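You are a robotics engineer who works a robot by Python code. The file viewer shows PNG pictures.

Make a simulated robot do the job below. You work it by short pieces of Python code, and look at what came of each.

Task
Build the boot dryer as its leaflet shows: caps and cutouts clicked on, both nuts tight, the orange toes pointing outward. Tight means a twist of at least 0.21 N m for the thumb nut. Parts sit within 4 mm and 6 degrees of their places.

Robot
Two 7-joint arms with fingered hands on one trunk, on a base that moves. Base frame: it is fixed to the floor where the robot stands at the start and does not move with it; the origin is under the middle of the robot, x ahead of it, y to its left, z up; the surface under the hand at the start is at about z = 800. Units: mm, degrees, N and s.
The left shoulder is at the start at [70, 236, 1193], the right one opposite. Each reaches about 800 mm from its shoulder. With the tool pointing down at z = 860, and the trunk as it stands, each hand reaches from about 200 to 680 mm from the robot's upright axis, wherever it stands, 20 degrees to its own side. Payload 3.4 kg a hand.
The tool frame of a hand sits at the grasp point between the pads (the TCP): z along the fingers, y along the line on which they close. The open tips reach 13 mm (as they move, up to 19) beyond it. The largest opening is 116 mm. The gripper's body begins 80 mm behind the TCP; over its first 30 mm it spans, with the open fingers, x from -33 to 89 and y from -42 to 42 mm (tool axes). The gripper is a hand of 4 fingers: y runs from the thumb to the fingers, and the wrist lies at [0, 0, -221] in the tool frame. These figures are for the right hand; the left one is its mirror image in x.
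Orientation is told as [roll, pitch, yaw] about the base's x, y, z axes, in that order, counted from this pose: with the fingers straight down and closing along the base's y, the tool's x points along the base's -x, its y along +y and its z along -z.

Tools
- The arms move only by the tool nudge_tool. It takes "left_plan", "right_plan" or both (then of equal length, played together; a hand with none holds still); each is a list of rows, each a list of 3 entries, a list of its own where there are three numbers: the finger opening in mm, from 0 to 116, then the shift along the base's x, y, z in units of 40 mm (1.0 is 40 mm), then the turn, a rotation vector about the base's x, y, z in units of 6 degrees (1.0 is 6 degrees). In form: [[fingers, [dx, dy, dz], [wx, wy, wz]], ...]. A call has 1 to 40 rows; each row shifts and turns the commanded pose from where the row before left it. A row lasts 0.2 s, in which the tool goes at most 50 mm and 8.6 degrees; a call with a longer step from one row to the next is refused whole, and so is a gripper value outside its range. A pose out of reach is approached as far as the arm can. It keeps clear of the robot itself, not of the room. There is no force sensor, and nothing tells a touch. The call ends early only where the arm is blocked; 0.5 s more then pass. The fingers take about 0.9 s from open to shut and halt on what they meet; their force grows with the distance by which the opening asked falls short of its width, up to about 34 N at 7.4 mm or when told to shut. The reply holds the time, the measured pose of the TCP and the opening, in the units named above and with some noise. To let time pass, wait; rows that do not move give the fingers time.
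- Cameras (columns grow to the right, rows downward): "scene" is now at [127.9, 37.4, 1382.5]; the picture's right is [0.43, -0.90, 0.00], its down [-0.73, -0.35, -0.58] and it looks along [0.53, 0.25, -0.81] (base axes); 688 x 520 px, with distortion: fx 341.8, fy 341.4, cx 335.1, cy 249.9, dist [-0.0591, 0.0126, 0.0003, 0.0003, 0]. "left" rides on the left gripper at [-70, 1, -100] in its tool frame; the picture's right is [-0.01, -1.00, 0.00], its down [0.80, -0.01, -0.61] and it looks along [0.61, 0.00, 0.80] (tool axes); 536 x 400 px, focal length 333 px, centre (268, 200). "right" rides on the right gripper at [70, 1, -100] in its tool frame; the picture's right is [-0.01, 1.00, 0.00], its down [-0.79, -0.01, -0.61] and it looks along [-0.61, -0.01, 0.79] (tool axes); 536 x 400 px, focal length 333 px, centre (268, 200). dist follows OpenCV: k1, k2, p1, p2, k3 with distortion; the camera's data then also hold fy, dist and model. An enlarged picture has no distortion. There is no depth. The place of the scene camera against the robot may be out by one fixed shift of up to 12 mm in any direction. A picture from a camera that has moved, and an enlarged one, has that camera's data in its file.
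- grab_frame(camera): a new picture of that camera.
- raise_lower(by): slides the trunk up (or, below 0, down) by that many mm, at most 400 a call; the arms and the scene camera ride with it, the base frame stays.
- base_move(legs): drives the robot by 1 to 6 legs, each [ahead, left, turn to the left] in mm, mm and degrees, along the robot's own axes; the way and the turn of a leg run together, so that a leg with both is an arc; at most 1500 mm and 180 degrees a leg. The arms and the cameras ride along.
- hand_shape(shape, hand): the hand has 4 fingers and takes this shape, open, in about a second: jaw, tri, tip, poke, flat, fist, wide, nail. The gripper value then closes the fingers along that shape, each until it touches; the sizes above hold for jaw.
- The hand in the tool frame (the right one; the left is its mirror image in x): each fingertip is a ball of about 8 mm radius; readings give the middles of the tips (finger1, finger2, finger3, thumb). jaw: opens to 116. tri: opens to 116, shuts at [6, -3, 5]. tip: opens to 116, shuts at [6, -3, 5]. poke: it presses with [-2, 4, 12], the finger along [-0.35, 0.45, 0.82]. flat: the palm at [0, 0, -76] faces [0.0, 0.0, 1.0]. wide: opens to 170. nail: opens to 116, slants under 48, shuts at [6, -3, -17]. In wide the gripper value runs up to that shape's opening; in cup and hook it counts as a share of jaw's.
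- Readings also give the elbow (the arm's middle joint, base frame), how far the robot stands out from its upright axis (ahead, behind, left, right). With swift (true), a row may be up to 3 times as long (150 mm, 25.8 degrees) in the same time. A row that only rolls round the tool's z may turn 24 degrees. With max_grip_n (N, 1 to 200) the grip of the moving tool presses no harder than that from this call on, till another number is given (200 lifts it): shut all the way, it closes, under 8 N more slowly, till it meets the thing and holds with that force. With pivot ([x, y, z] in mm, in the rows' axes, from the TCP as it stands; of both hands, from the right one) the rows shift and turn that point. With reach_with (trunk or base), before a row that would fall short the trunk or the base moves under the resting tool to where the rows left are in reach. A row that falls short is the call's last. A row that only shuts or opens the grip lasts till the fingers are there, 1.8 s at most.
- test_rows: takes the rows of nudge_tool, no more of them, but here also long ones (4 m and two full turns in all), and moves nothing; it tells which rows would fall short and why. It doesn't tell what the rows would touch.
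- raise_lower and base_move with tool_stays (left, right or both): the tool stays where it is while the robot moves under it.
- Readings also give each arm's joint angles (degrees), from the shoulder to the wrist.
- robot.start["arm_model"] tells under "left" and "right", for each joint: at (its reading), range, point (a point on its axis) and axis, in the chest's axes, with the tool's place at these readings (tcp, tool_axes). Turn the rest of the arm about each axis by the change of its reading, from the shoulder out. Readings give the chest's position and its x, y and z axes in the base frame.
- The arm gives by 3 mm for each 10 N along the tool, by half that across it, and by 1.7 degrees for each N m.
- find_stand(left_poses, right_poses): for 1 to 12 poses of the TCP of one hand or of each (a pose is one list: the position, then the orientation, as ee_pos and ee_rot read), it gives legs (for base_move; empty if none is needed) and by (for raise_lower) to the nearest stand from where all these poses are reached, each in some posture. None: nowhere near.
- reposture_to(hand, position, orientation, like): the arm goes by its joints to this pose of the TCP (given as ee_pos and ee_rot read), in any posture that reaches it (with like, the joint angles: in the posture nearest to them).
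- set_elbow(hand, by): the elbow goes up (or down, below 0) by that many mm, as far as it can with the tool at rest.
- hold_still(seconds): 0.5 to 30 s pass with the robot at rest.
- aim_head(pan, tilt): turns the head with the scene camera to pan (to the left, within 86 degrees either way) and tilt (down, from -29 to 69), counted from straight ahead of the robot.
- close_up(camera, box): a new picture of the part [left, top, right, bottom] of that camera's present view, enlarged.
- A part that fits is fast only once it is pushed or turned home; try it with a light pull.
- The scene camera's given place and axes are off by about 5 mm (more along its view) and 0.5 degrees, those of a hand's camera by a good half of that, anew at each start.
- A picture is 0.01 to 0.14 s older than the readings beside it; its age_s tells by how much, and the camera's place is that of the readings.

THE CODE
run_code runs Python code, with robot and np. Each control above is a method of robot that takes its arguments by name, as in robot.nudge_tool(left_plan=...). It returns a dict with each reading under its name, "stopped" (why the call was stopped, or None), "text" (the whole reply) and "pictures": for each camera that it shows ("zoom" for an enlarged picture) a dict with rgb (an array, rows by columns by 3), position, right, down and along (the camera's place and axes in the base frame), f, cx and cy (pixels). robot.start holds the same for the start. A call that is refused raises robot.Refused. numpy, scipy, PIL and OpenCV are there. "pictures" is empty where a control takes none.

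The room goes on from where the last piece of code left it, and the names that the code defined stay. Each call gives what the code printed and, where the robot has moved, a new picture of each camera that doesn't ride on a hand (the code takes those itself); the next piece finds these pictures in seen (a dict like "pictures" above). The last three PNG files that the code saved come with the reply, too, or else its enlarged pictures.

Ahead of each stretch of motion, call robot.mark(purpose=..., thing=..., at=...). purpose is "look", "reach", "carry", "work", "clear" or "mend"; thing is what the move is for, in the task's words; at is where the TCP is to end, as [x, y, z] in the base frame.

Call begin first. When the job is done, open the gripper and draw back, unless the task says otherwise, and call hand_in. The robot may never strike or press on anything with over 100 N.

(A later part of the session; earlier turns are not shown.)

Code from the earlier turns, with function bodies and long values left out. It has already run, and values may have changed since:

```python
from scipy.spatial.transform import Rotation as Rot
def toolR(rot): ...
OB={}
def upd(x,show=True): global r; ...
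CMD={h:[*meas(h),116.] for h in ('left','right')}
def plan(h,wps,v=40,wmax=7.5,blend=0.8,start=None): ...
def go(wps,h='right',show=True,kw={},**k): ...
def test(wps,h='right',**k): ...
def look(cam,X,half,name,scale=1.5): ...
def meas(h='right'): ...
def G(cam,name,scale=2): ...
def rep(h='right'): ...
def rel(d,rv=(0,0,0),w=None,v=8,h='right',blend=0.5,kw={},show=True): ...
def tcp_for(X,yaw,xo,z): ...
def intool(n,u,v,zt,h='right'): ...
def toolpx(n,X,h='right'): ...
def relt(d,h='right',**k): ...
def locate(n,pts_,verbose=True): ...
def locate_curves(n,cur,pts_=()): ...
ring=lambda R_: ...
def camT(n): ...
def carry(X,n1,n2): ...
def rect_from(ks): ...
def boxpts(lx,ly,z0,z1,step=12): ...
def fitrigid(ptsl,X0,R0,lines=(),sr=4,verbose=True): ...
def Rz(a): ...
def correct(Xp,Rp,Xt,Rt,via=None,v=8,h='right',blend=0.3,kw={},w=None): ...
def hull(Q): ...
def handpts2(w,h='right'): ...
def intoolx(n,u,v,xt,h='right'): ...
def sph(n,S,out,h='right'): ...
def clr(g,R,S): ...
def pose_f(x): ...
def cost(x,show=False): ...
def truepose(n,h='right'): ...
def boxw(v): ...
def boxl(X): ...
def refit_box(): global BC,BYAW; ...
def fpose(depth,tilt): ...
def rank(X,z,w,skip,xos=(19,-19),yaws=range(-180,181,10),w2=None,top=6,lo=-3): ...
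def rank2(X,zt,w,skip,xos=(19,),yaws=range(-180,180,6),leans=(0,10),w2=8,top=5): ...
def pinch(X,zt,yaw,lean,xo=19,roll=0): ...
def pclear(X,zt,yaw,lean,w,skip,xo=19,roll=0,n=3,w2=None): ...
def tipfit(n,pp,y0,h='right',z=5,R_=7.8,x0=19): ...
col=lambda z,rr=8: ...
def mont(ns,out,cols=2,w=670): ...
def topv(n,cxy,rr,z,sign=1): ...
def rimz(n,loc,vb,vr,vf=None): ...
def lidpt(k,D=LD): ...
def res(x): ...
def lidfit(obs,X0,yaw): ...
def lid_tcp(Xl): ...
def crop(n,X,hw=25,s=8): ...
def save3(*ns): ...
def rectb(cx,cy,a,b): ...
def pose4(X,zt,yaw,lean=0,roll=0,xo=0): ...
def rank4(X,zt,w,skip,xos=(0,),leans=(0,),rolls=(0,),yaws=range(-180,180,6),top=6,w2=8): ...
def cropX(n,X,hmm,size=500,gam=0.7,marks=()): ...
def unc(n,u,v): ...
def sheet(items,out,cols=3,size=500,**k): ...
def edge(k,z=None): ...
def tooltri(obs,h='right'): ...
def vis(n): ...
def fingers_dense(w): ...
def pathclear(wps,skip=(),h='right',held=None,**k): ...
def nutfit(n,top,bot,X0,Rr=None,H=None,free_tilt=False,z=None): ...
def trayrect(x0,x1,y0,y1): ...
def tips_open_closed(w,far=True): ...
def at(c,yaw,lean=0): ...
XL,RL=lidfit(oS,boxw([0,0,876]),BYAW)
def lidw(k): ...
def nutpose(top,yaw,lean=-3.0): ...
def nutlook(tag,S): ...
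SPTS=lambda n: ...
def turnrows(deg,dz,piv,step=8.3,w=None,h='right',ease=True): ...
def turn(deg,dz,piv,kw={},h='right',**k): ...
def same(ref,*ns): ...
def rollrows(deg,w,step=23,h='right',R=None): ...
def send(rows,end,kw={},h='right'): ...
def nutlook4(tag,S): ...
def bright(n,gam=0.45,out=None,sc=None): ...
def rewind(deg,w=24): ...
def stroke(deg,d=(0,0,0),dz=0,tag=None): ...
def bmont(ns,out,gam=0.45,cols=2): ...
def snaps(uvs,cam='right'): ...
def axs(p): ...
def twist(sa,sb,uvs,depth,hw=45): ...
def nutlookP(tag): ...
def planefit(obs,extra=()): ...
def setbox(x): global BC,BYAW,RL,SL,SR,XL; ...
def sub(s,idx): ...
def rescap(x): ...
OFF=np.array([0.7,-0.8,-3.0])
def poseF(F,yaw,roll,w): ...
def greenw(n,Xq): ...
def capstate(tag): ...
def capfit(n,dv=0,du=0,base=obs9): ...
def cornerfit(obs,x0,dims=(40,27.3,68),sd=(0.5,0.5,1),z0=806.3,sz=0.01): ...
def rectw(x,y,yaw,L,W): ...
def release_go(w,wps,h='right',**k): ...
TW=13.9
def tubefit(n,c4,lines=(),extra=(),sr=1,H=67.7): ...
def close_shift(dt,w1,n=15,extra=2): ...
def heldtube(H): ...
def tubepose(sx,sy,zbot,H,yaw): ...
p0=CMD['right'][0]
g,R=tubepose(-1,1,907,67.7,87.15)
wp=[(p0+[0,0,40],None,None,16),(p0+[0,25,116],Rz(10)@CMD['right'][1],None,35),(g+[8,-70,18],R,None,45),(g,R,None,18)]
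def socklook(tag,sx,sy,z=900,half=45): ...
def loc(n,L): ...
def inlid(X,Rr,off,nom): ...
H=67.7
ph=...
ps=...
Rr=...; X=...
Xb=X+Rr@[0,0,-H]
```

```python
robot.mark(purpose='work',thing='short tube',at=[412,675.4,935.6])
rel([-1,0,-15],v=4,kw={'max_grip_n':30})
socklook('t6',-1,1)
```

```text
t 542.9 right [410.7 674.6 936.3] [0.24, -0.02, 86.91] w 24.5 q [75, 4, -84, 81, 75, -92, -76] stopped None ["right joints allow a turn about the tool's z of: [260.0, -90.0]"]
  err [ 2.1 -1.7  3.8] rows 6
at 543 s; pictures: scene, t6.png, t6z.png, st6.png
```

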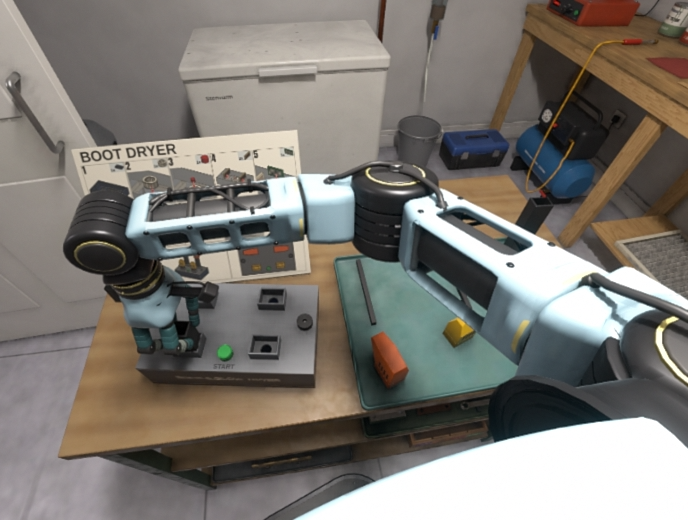

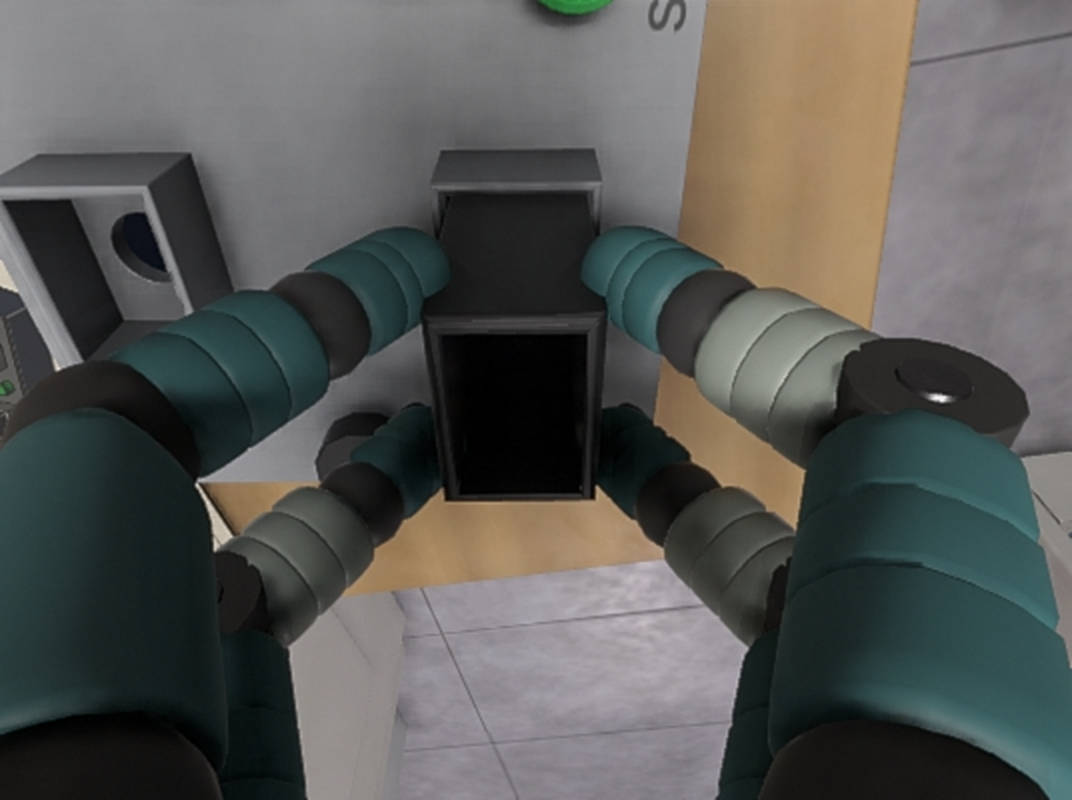

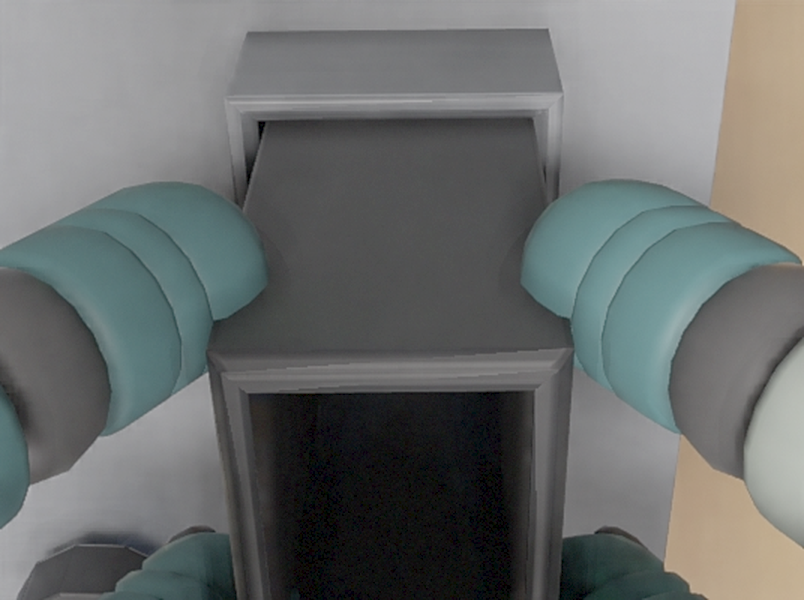

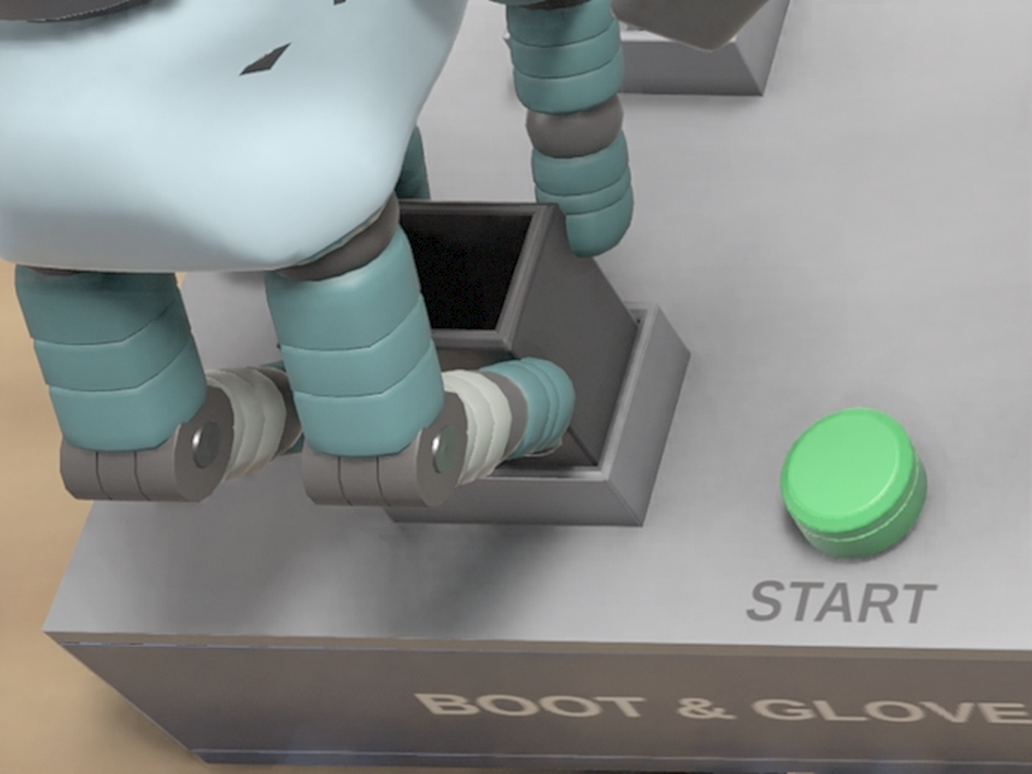

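```python
loc('t6',[('t6z','sFL_BR',225,96),('t6z','sFL_FR',563,93),('t6z','sFL_BR0',247,31),('t6z','sFL_FR0',548,28),('t6','sBL_FR',149,186),('t6','sBL_FR0',190,153),('t6','sBL_BR0',38,154),('t6','lidBL',197,482)])
loc('st6',[('st6','sFL_FR',609,479),('st6','sFL_BR',659,304),('st6','sFL_FL0',393,520),('st6','sFL_FR0',642,525),('st6','sFL_BR0',691,353),('st6','lidFL',45,630),('st6','sBL_FR0',763,94)])
ph=[('t6z',[-20,-TW,0],(207,351)),('t6z',[-20,TW,0],(574,349)),('t6',[20,-TW,0],(444,501)),('t6',[20,TW,0],(595,500))]
ps=[('st6',[-20,TW,0],(511,349)),('st6',[-20,-TW,0],(558,204))]
for pl in (ph,ph+ps):
    X,Rr=fitrigid(pl,boxw([-46,64,945]),RL@Rz(90),sr=1);print(inlid(X,Rr,[0,0,-H],90))
```

```text
cam t6 [0.46, -1.55, 0.57, -0.09, -0.0, -0.02] res [0.5, -0.3, -0.3, -0.7, 0.8, 0.2, -1.0, 0.3, -0.6, -0.0, 1.6, -0.2, 1.0, 0.3, -76.5, 1.9]
cam st6 [0.15, 0.11, -0.05, -0.06, 0.01, -0.06] res [-1.0, -0.3, -0.1, -1.7, 1.3, 0.8, 1.2, 0.4, 0.3, -0.7, -0.8, 0.0, -0.4, 1.8]
pos [411.39, 675.68, 944.25] rot vs nominal [-0.45, 0.05, -0.26] sd [0.1, 0.28, 0.4, 0.48, 0.6, 0.29] res [0, 0, 0, 0, 1, 0, 0, 0]
([-46.45, 62.91, 1.35], [-0.45, 0.03, -0.26])
pos [411.39, 675.78, 944.08] rot vs nominal [-0.27, 0.05, -0.26] sd [0.1, 0.22, 0.32, 0.45, 0.58, 0.28] res [1, 0, 0, -1, 1, 0, 0, 0, -1, 0, 0, -2]
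([-46.48, 63.23, 1.18], [-0.27, 0.04, -0.26])
at 543 s; pictures: none, as the robot has not moved
```

```python
OB['tFL']=(rectb(-46,64,13.9,20),875,943.5)
print(OB['t2'][0])
T2=np.array([671.3,-3.8,93.0])
g,R=pose4(T2[:2],954.3-12.3,T2[2],xo=-1.05);print(g)
p0=CMD['right'][0];hov=g+[0,0,28]-OFF
CMD['right'][2]=36
wp=[(p0+[1,0,42],None,38,14),(p0+[30,-70,66],None,38,45),(hov+[-20,60,22],R,38,48),(hov,R,38,20)]
print(pathclear(wp,skip=('tFL',)));test(wp)
# the carry, tested from the present pose by way of the grip pose
def longrows(wps):
    p,R,_=CMD['right'];rows=[]
    for q,Rq in wps:
        rows.append([30.,[float(x) for x in (np.array(q)-p)/40],[float(x) for x in Rot.from_matrix(Rq@R.T).as_rotvec(degrees=True)/6]]);p,R=np.array(q,float),Rq
    return rows
Rp=toolR([0,0,87.15])
print(robot.test_rows(right_plan=longrows([(p0+[0,0,60],CMD['right'][1]),(hov,R),(g,R),(g+[0,0,60],R),([620,200,1060],R),([540,450,1065],Rp),(boxw([46,64,1052]),Rp),(boxw([46,64,1012]),Rp)]))['text'])
```

```text
[[659.  -24.5]
 [686.5 -23. ]
 [684.6  16.8]
 [656.4  15.3]]
[671.4  -4.8 946.5]
[(13.2, 't2', 23), (23.9, 'sFL', 0), (40.7, 'studL', 0), (43.5, 'capS', 0)]
24 right hand would fall short: row 21, 22, 23 (row 21: joint 7 at its end (1 is at the shoulder); short by 21.0 mm and 1.0 degrees; another posture of the arm reaches the last pose; with reach_with the robot looks for a place from which the rows are in reach)
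right fingertips at the last pose, as now bent (base frame): [[654.0, -25.0, 970.0], [652.0, 13.0, 969.0], [688.0, 14.0, 969.0], [690.0, -23.0, 969.0]]
right hand would fall short: row 2, 3, 4, 5 (row 2: joint 7 at its end (1 is at the shoulder); short by 43.0 mm and 1.0 degrees; another posture of the arm reaches the last pose; with reach_with the robot looks for a place from which the rows are in reach)
right fingertips at the last pose, as now bent (base frame): [[484.0, 653.0, 1004.0], [487.0, 691.0, 1003.0], [523.0, 688.0, 1003.0], [520.0, 651.0, 1004.0]]
at 543 s; pictures: scene
```

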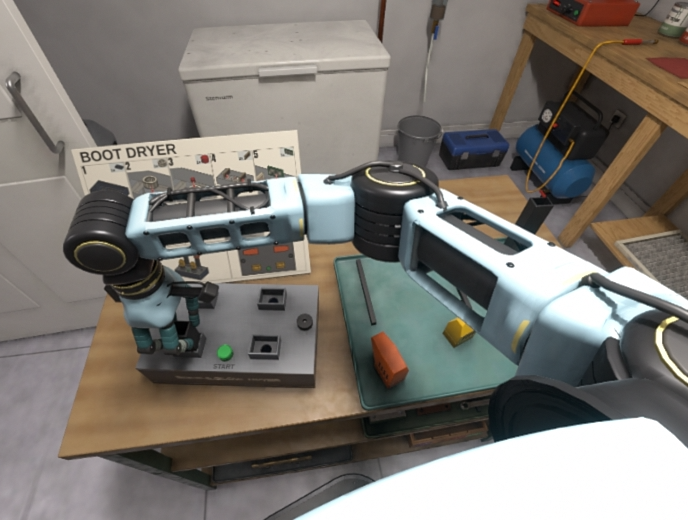

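```python
g,R=pose4(T2[:2],954.3-12.3,T2[2]-180,xo=-1.05);print(g)
hov=g+[0,0,28]-OFF
wp=[(p0+[1,0,42],None,38,14),(p0+[30,-70,66],toolR([0,0,72]),38,45),((p0+hov)/2+[0,0,45],toolR([0,0,0]),38,48),(hov+[-20,60,22],toolR([0,0,-76]),38,48),(hov,R,38,20)]
print(pathclear(wp,skip=('tFL',),wmax=8.2));test(wp,wmax=8.2)
Rp=toolR([0,0,-92.85])
print(robot.test_rows(right_plan=longrows([(p0+[0,0,60],CMD['right'][1]),((p0+hov)/2+[0,0,45],toolR([0,0,0])),(hov,R),(g,R),(g+[0,0,60],R),([620,200,1060],R),([540,450,1065],Rp),(boxw([46,64,1052]),Rp),(boxw([46,64,1012]),Rp)]))['text'])
```

```text
[671.2  -2.8 946.5]
[(13.2, 't2', 29), (23.8, 'sFL', 0), (40.7, 'studL', 0), (43.5, 'capS', 0)]
30 every row is in reach
right fingertips at the last pose, as now bent (base frame): [[688.0, 17.0, 969.0], [689.0, -21.0, 969.0], [653.0, -23.0, 969.0], [652.0, 14.0, 969.0]]
every row is in reach
right fingertips at the last pose, as now bent (base frame): [[523.0, 689.0, 1004.0], [521.0, 651.0, 1004.0], [485.0, 653.0, 1003.0], [487.0, 690.0, 1004.0]]
at 543 s; pictures: scene
```

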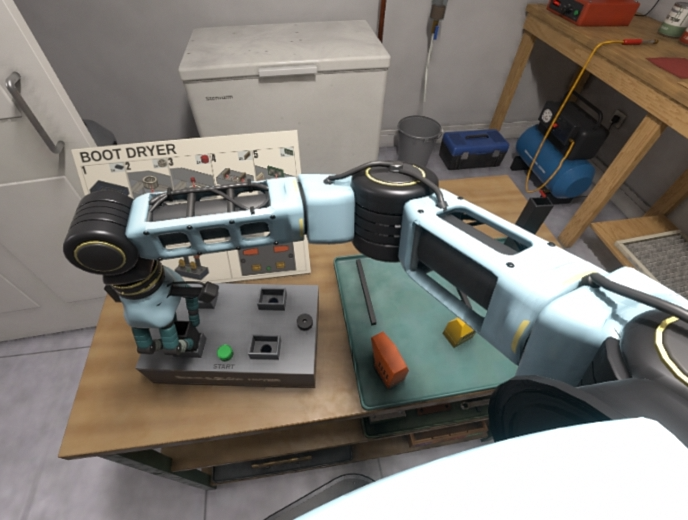

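```python
def release_go(w,wps,h='right',unload=0,**k):
    CMD[h][2]=w;CMD[h][0]=CMD[h][0]+[0,0,unload];rows,end,_=plan(h,wps,**k)
    rows=([[float(w),[0,0,unload/40],[0,0,0]]] if unload else [])+[[float(w),[0,0,0],[0,0,0]]]+rows
    for i in range(0,len(rows),40):
        x=robot.nudge_tool(**{h+'_plan':rows[i:i+40]},max_grip_n=200);upd(x,False)
        if x['stopped'] or 'short' in x['text']: break
    CMD[h]=end;rep(h);print('  err',meas(h)[0]-end[0],'rows',len(rows))
robot.mark(purpose='reach',thing='tall tube',at=[float(x) for x in g])
release_go(36,wp,unload=5,wmax=8.2)
G('right','u1');look('right',[T2[0],T2[1],950],45,'u1z');bright('u1z',0.6);look('scene',[453,609,900],170,'sB6')
```

```text
t 550.7 right [671.3  -2.9 973.5] [-0.05, 0.42, -87.72] w 35.8 q [63, 84, -64, 59, 88, -88, -3] stopped None ["right joints allow a turn about the tool's z of: [170.0, -170.0]"]
  err [ 0.7 -1.  -4. ] rows 32
at 551 s; pictures: scene, u1.png, u1z.png, sB6.png
```

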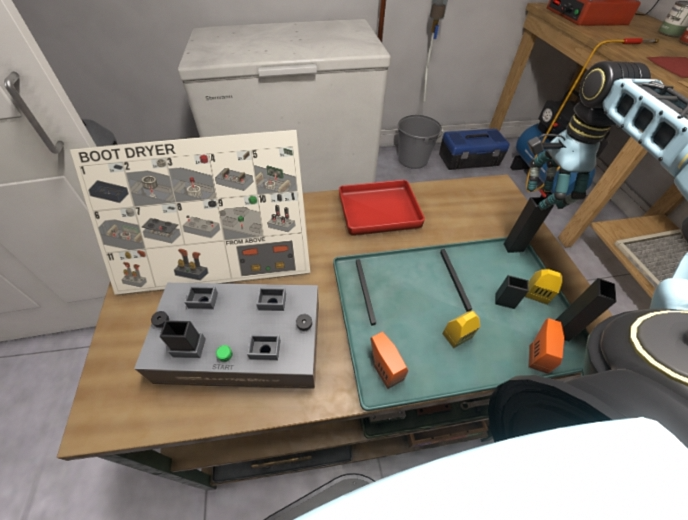

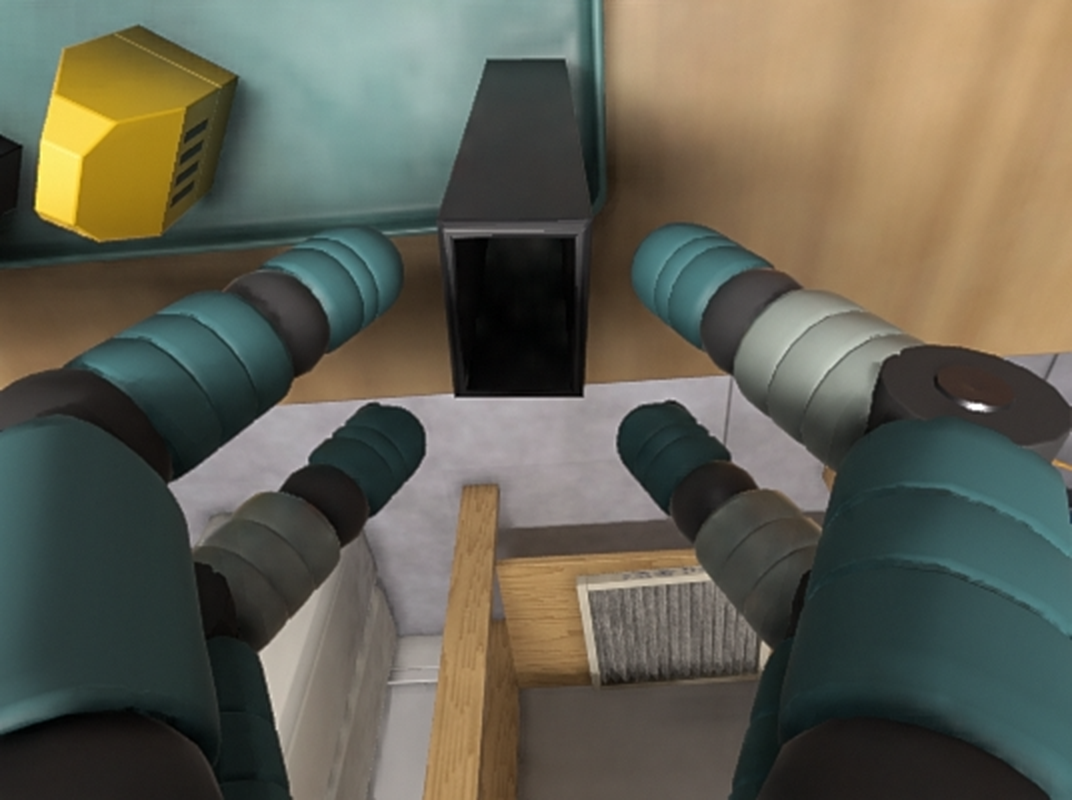

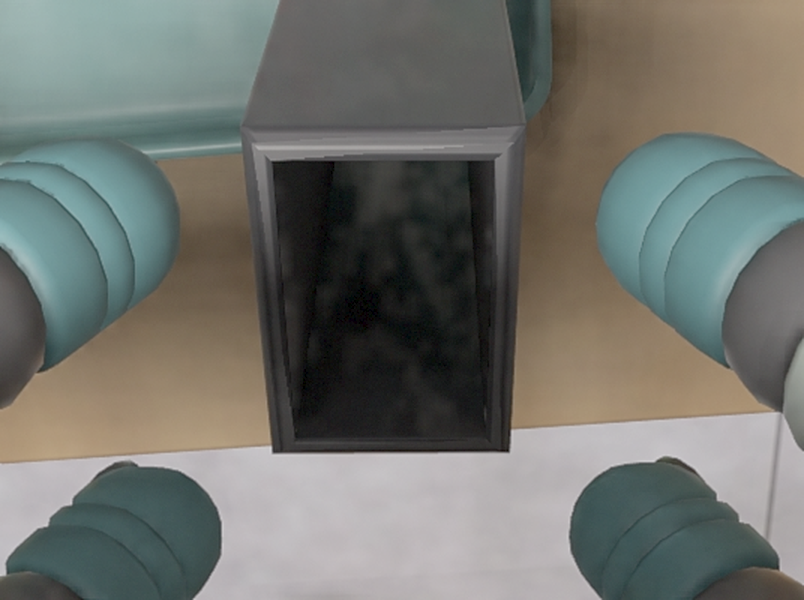

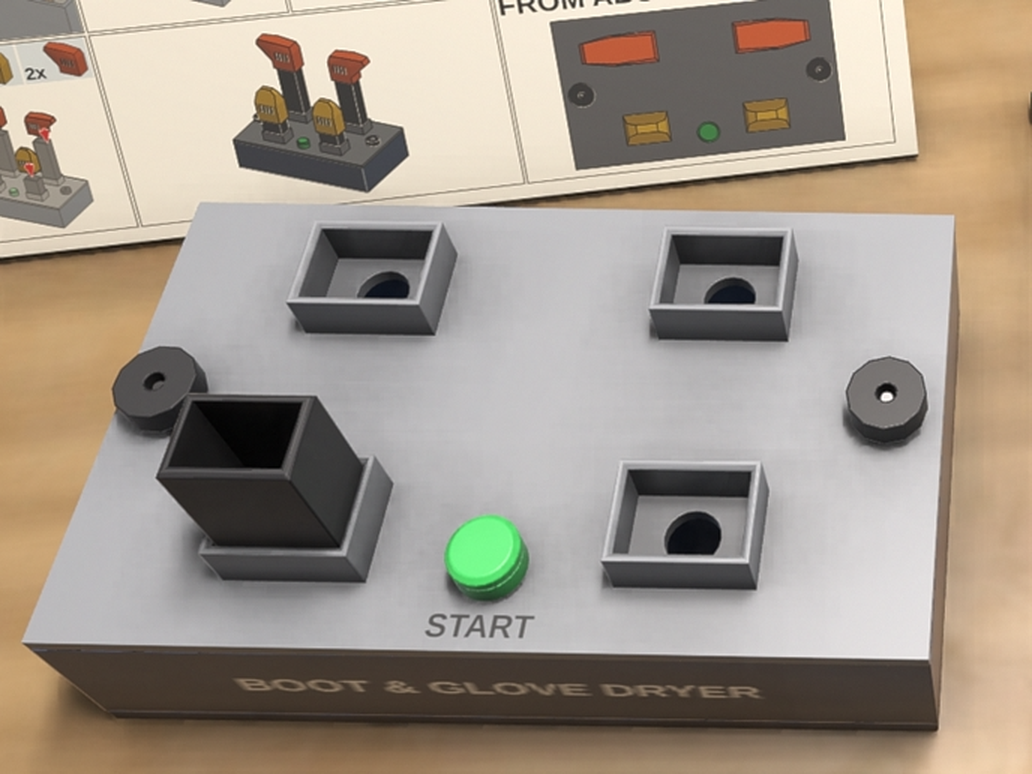

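```python
HL=147.6
X,Rr=tubefit('u1z',[(242,128),(526,125),(510,452),(272,452)],extra=[('u1',[-20,-TW,-HL],(486,59)),('u1',[-20,TW,-HL],(564,58))],H=HL)
def down_to(X,Rr,tgt=(-1.05,-0.9,-7.5),w=36,v=9):
    pt,Rt=meas('right');p,R,_=CMD['right'];d=Rt.T@(X-pt)-np.array(tgt);dy=(Rot.from_matrix(Rr@(Rt@np.diag([-1,1,-1.])).T).as_rotvec(degrees=True))[2]
    R2=Rz(dy)@R;dw=Rt@d;print('move',d,dy)
    go([(p+[dw[0],dw[1],dw[2]*0.3],R2,None,v),(p+dw,R2,w,v)],blend=0.4)
down_to(X,Rr)
pt,Rt=meas('right');look('right',pt+Rt@[-1,-1,0],45,'u2z');bright('u2z',0.6);G('right','u2')
```

```text
pos [669.71, -1.56, 954.87] rot vs nominal [-0.06, 0.0, -0.03] sd [0.09, 0.25, 0.45, 0.15, 0.15, 0.23] res [0, -1, 0, 1, -1, 0, 1, 1, 0, 0, 0, 0]
  top in tool [1.3, -1.47, 18.64] turn in tool [0.0, -0.06, 0.03]
move [ 2.3 -0.6 26.1] -0.02841194680907849
t 552.1 right [671.1  -0.9 946.4] [-0.04, 0.3, -87.67] w 35.8 q [60, 84, -65, 59, 90, -84, -3] stopped None ["right joints allow a turn about the tool's z of: [170.0, -170.0]"]
  err [ 1.3 -1.4 -4.9] rows 5
at 552 s; pictures: scene, u2z.png, u2.png
```

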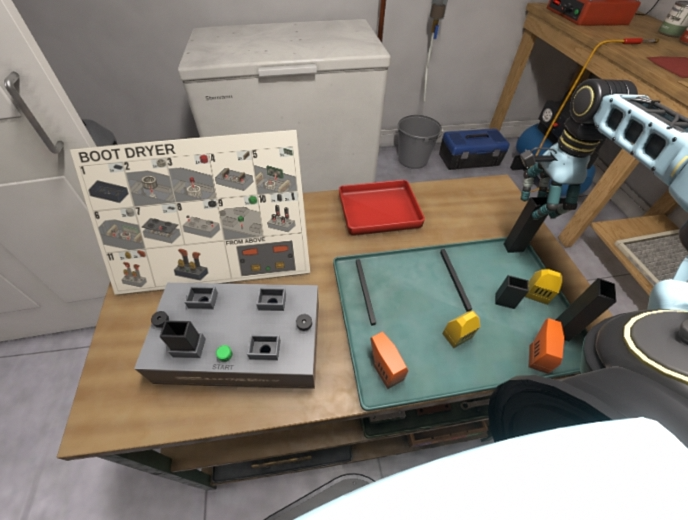

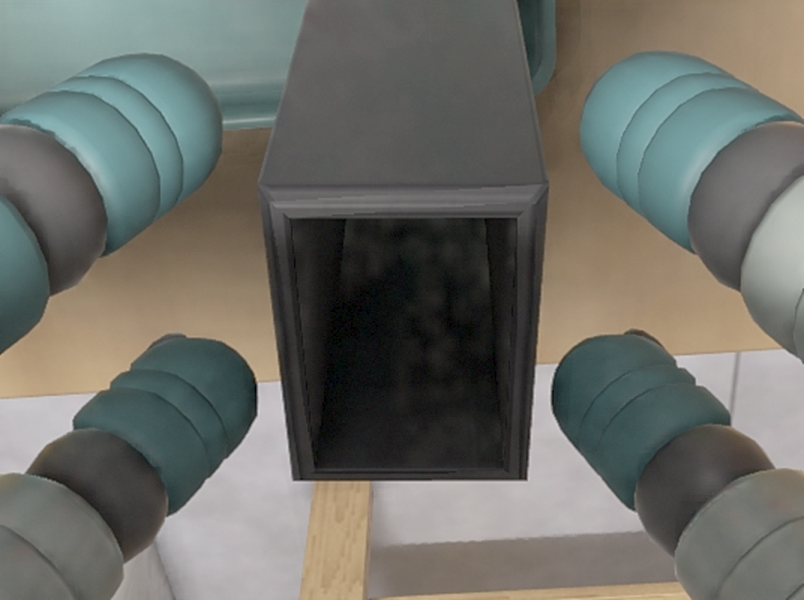

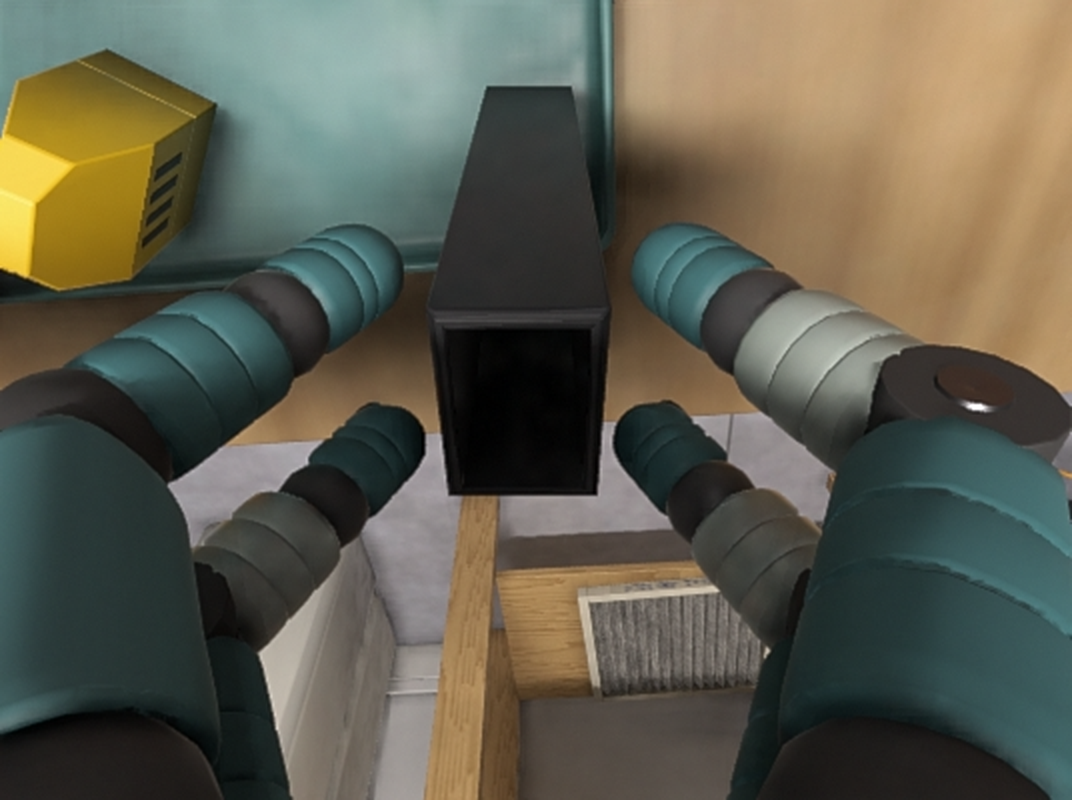

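```python
X,Rr=tubefit('u2z',[(258,186),(549,183),(527,480),(292,480)],extra=[('u2',[-20,-TW,-HL],(486,86)),('u2',[-20,TW,-HL],(571,86))],H=HL)
pt,Rt=meas('right');d=Rt.T@(X-pt)-[-1.05,-0.4,0];d[2]=0;print(d)
close_shift(d,33,n=18)
pt,Rt=meas('right');look('right',pt+Rt@[-1,-1,0],45,'u3z');bright('u3z',0.6);G('right','u3')
```

```text
pos [670.86, -2.78, 954.18] rot vs nominal [-0.16, -0.11, -0.01] sd [0.09, 0.27, 0.36, 0.14, 0.14, 0.23] res [0, -2, -1, 0, 0, 0, 1, 1, 0, 0, 0, 0]
  top in tool [-1.87, -0.36, -7.75] turn in tool [-0.11, -0.16, 0.01]
[-0.8  0.   0. ]
t 553.3 right [671.6  -1.1 946.4] [-0.07, 0.32, -87.68] w 28.4 q [60, 83, -65, 59, 90, -84, -3] stopped None ["right joints allow a turn about the tool's z of: [170.0, -170.0]"]
  err [ 1.6 -0.9 -5. ] yaw err -0.65 [[18.7, 19.2, 2.8], [-19.2, 18.1, 4.6], [-18.8, -20.4, 4.3], [18.0, -19.5, 3.1]] ["right joints allow a turn about the tool's z of: [170.0, -170.0]"]
at 553 s; pictures: scene, u3z.png, u3.png
```

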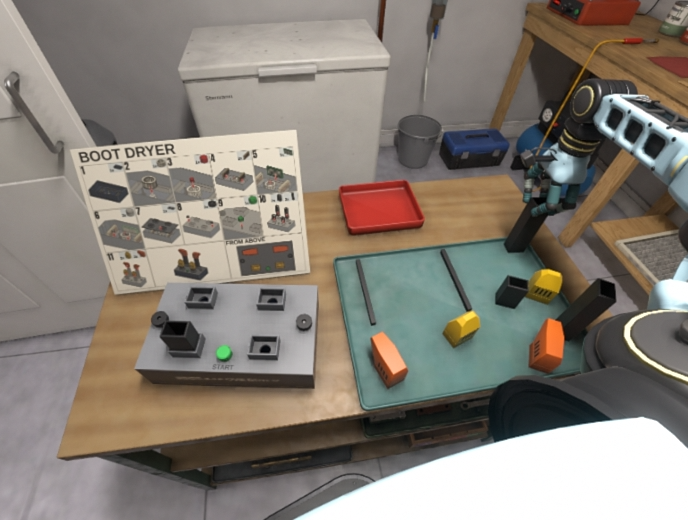

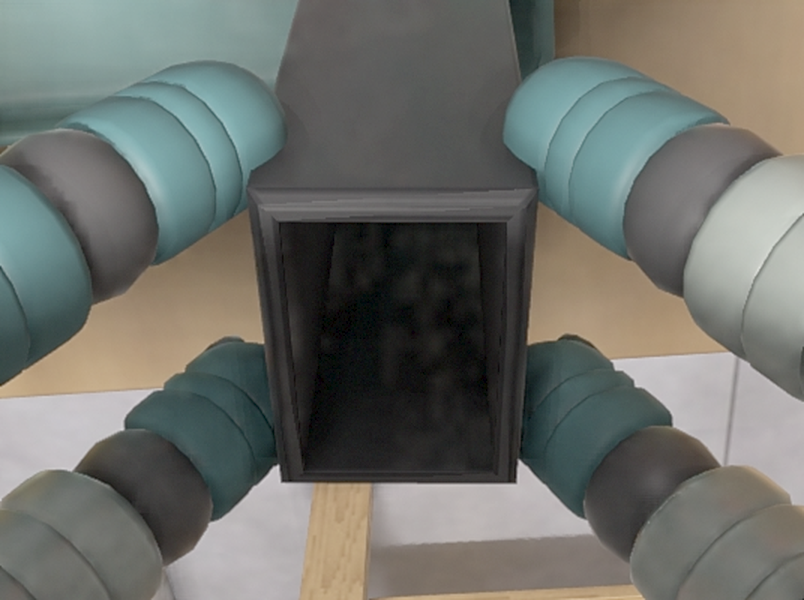

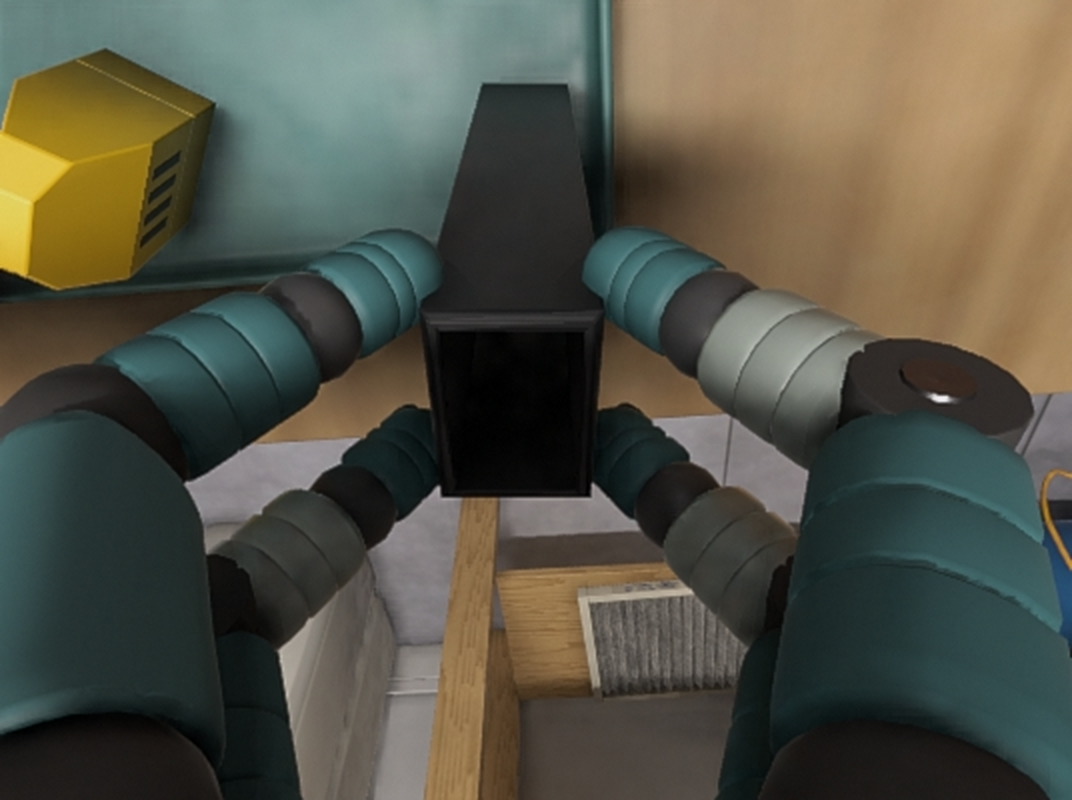

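```python
X,Rr=tubefit('u3z',[(247,189),(538,189),(516,483),(281,482)],extra=[('u3',[-20,-TW,-HL],(482,83)),('u3',[-20,TW,-HL],(567,84))],H=HL)
pt,Rt=meas('right');HT=Rt.T@(X-pt);HR=Rt.T@Rr
OB.pop('t2',None);OFF=np.array([1.6,-1.2,-3.7])
p0=CMD['right'][0]
g,R=tubepose(1,1,907,HL,-92.85)
wp=[(p0+[-1,1,30],None,None,14),(p0+[-25,50,85],None,None,35),(np.array([540,400,g[2]+18]),R,None,45),(g+[0,-60,14],R,None,40),(g,R,None,16)]
print(g,pathclear(wp,held=heldtube(HL)));test(wp)
```

```text
pos [670.14, -3.37, 954.43] rot vs nominal [0.26, -0.0, -0.43] sd [0.09, 0.24, 0.34, 0.13, 0.14, 0.22] res [0, -1, 0, 0, -1, 0, 1, 1, 0, 0, 0, 0]
  top in tool [-2.15, -1.54, -8.02] turn in tool [-0.02, 0.26, 0.43]
[ 503.7  674.9 1050.3] [(13.7, 'sBL', 25), (14.6, 'rimR', 0), (18.4, 'rimB', 0), (28.6, 'sBR', 18)]
26 every row is in reach
right fingertips at the last pose, as now bent (base frame): [[524.0, 692.0, 1043.0], [521.0, 654.0, 1042.0], [483.0, 657.0, 1042.0], [486.0, 694.0, 1043.0]]
at 553 s; pictures: scene
```

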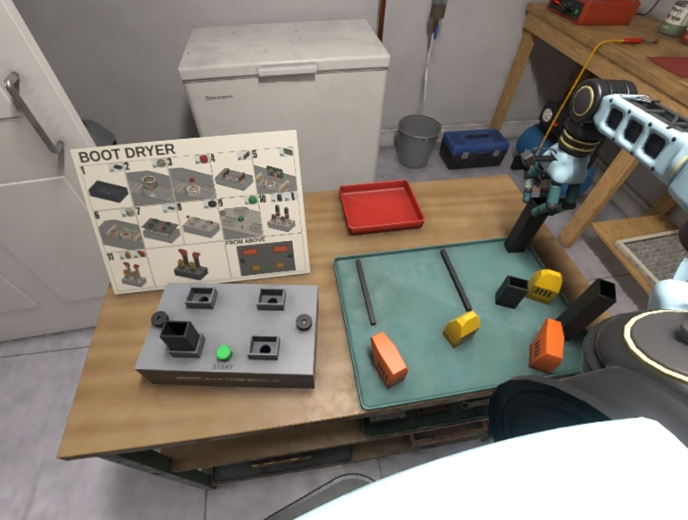

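```python
robot.mark(purpose='carry',thing='tall tube',at=[float(x) for x in g-[0,0,35]])
go(wp)
socklook('u4',1,1)
```

```text
t 559.8 right [ 504.5  675.1 1046.4] [0.17, 0.01, -93.39] w 27.7 q [90, 4, -79, 65, 85, -100, 89] stopped None ["right joints allow a turn about the tool's z of: [80.0, -260.0]"]
  err [ 0.7  0.2 -3.9] rows 26
at 560 s; pictures: scene, u4.png, u4z.png, su4.png
```

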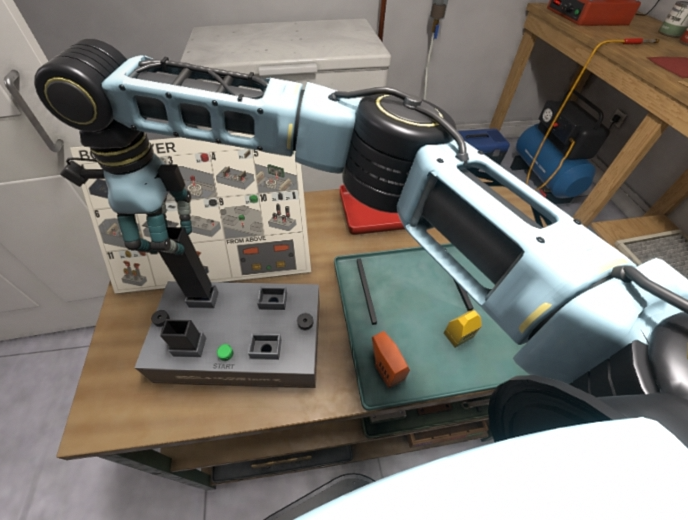

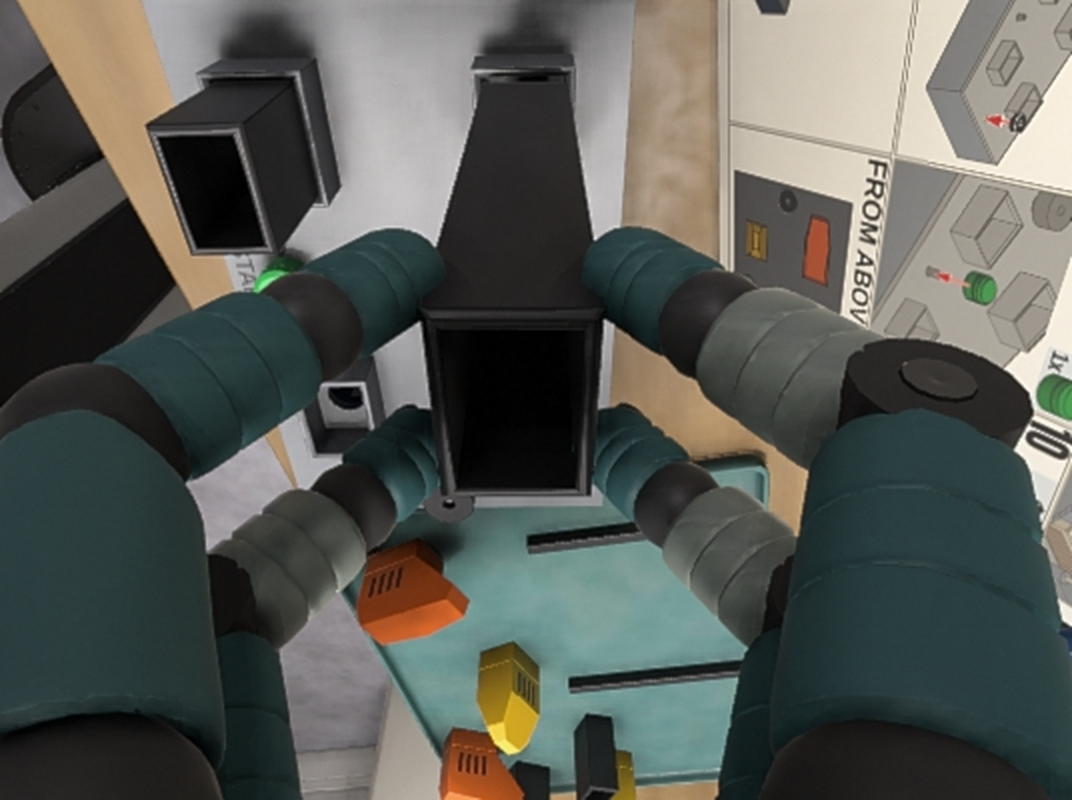

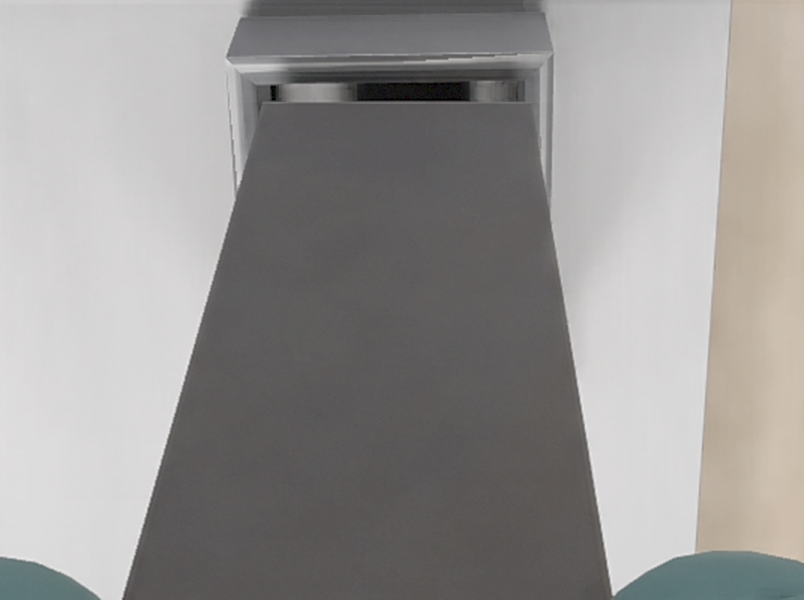

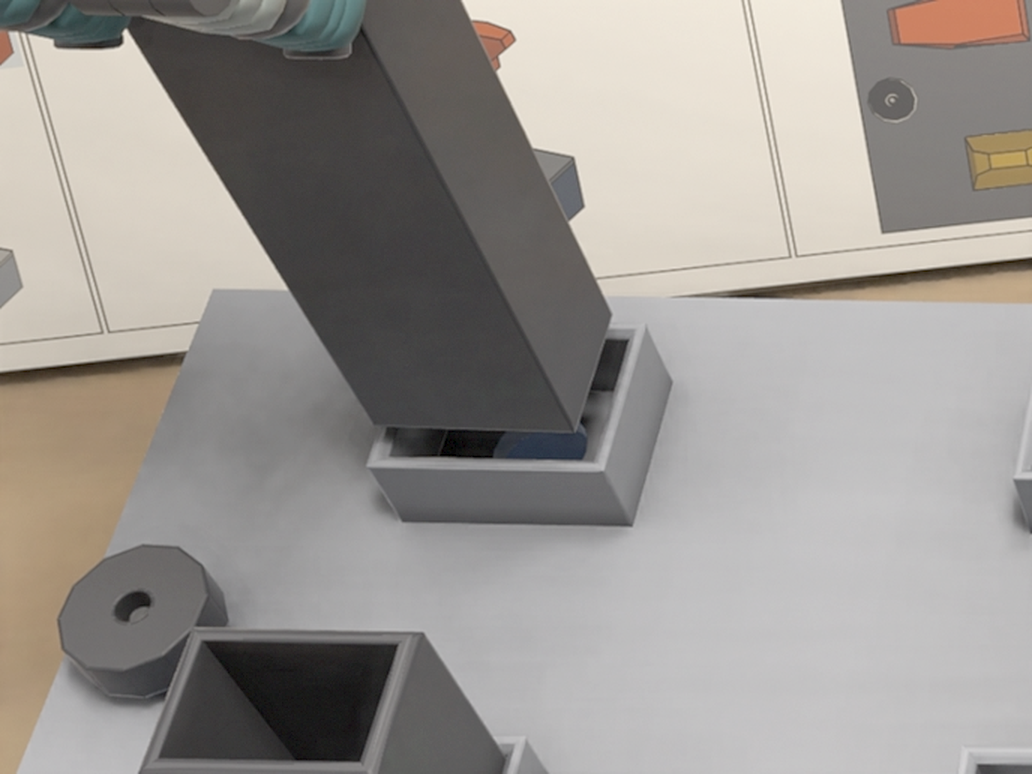

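```python
loc('u4',[('u4z','sBL_FL',226,56),('u4z','sBL_BL',553,52),('u4z','sBL_FL0',241,17),('u4z','sBL_BL0',545,12),('u4','sFL_BL',302,71),('u4','sFL_BR',327,206),('u4','sFL_FL',197,74),('u4','sFL_BL0',316,57),('u4','sFL_BR0',340,186),('u4','sFR_FR',316,457),('u4','lidBR',602,505)])
loc('su4',[('su4','sBL_FL',367,466),('su4','sBL_FR',604,470),('su4','sBL_BR',645,325),('su4','sBL_FL0',402,521),('su4','sBL_FR0',632,526),('su4','sBL_BR0',673,381),('su4','lidBL',213,290),('su4','sBR_FL',1013,479),('su4','sFR_BL',963,748)])
H=HL
ph=[('u4',[-20,-TW,0],(421,309)),('u4',[-20,TW,0],(603,307)),('u4z',[-20,-TW,-H],(261,102)),('u4z',[-20,TW,-H],(531,102)),('u4',[20,-TW,0],(440,494)),('u4',[20,TW,0],(591,494))]
ps=[('su4',[-20,-TW,-H],(373,425)),('su4',[20,-TW,-H],(573,432)),('su4',[20,TW,-H],(612,314))]
for pl in (ph,ph+ps):
    X,Rr=fitrigid(pl,boxw([46,64,1055]),RL@Rz(-90),sr=3);print(inlid(X,Rr,[0,0,-H],-90))
```

```text
cam u4 [0.43, 0.08, 0.88, -0.17, 0.04, -0.04] res [1.4, 0.2, -0.3, -0.5, -0.1, -0.4, -2.1, 0.2, -0.8, -0.1, 2.3, 1.0, 0.4, -1.6, 1.6, 1.0, 2.3, 0.8, -5.0, 2.1, 0.1, -0.4]
cam su4 [-0.36, 0.2, 0.54, -0.05, 0.04, -0.04] res [0.0, 1.0, -0.4, 1.2, 0.9, -0.6, 0.4, 1.4, 0.5, 0.4, -0.3, 0.5, 0.9, -2.2, -1.1, -0.6, -1.1, -2.9]
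pos [503.2, 672.05, 1053.0] rot vs nominal [0.07, -0.36, -0.7] sd [0.16, 0.45, 0.57, 0.14, 0.13, 0.31] res [-1, -1, 0, 1, 2, 0, -2, 0, 3, 0, -1, 0]
([46.38, 64.61, 30.21], [0.09, -0.36, -0.7])
pos [503.2, 672.15, 1053.14] rot vs nominal [0.04, -0.37, -0.81] sd [0.17, 0.28, 0.28, 0.11, 0.1, 0.26] res [-1, -2, 1, 1, 3, 0, -2, 0, 2, 0, -1, 1, -1, 1, 1, 0, -1, 0]
([46.4, 64.63, 30.34], [0.06, -0.37, -0.81])
at 560 s; pictures: none, as the robot has not moved
```

```python
def insert(X,Rr,H,sx,sy,nom,thing,press=5):
    Xb=X+Rr@[0,0,-H];e0=(meas('right')[0]-CMD['right'][0])[2];gap=Xb[2]-896.8
    correct(Xb,Rr,boxw([46*sx,64*sy,875.2+10]),RL@Rz(nom),via=11.6+gap*0.5,v=6)
    e1=(meas('right')[0]-CMD['right'][0])[2];print('give',e1-e0)
    if e1-e0>2.5: print('meets something');return False
    robot.mark(purpose='work',thing=thing,at=[float(x) for x in meas('right')[0]-[0,0,9]])
    rel([-0.6,0,-9-press],v=5,kw={'max_grip_n':30});return True
insert(X,Rr,HL,1,1,-90,'tall tube')
socklook('u5',1,1);look('scene',boxw([46,64,950]),110,'su5b');bright('su5b',0.6)
```

```text
t 561.2 right [ 504.6  673.2 1025.8] [-0.35, -0.12, -92.77] w 27.7 q [88, 4, -81, 65, 85, -97, 88] stopped None ["right joints allow a turn about the tool's z of: [80.0, -260.0]"]
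  err [ 0.4 -1.1 -4.1] rows 5
give -0.19376887271732812
t 563.0 right [ 503.4  672.8 1016.5] [-0.25, 0.14, -92.86] w 27.5 q [87, 4, -81, 65, 84, -96, 88] stopped None ["right joints allow a turn about the tool's z of: [80.0, -260.0]"]
  err [-0.2 -1.6  0.6] rows 5
at 563 s; pictures: scene, u5z.png, su5.png, su5b.png
```

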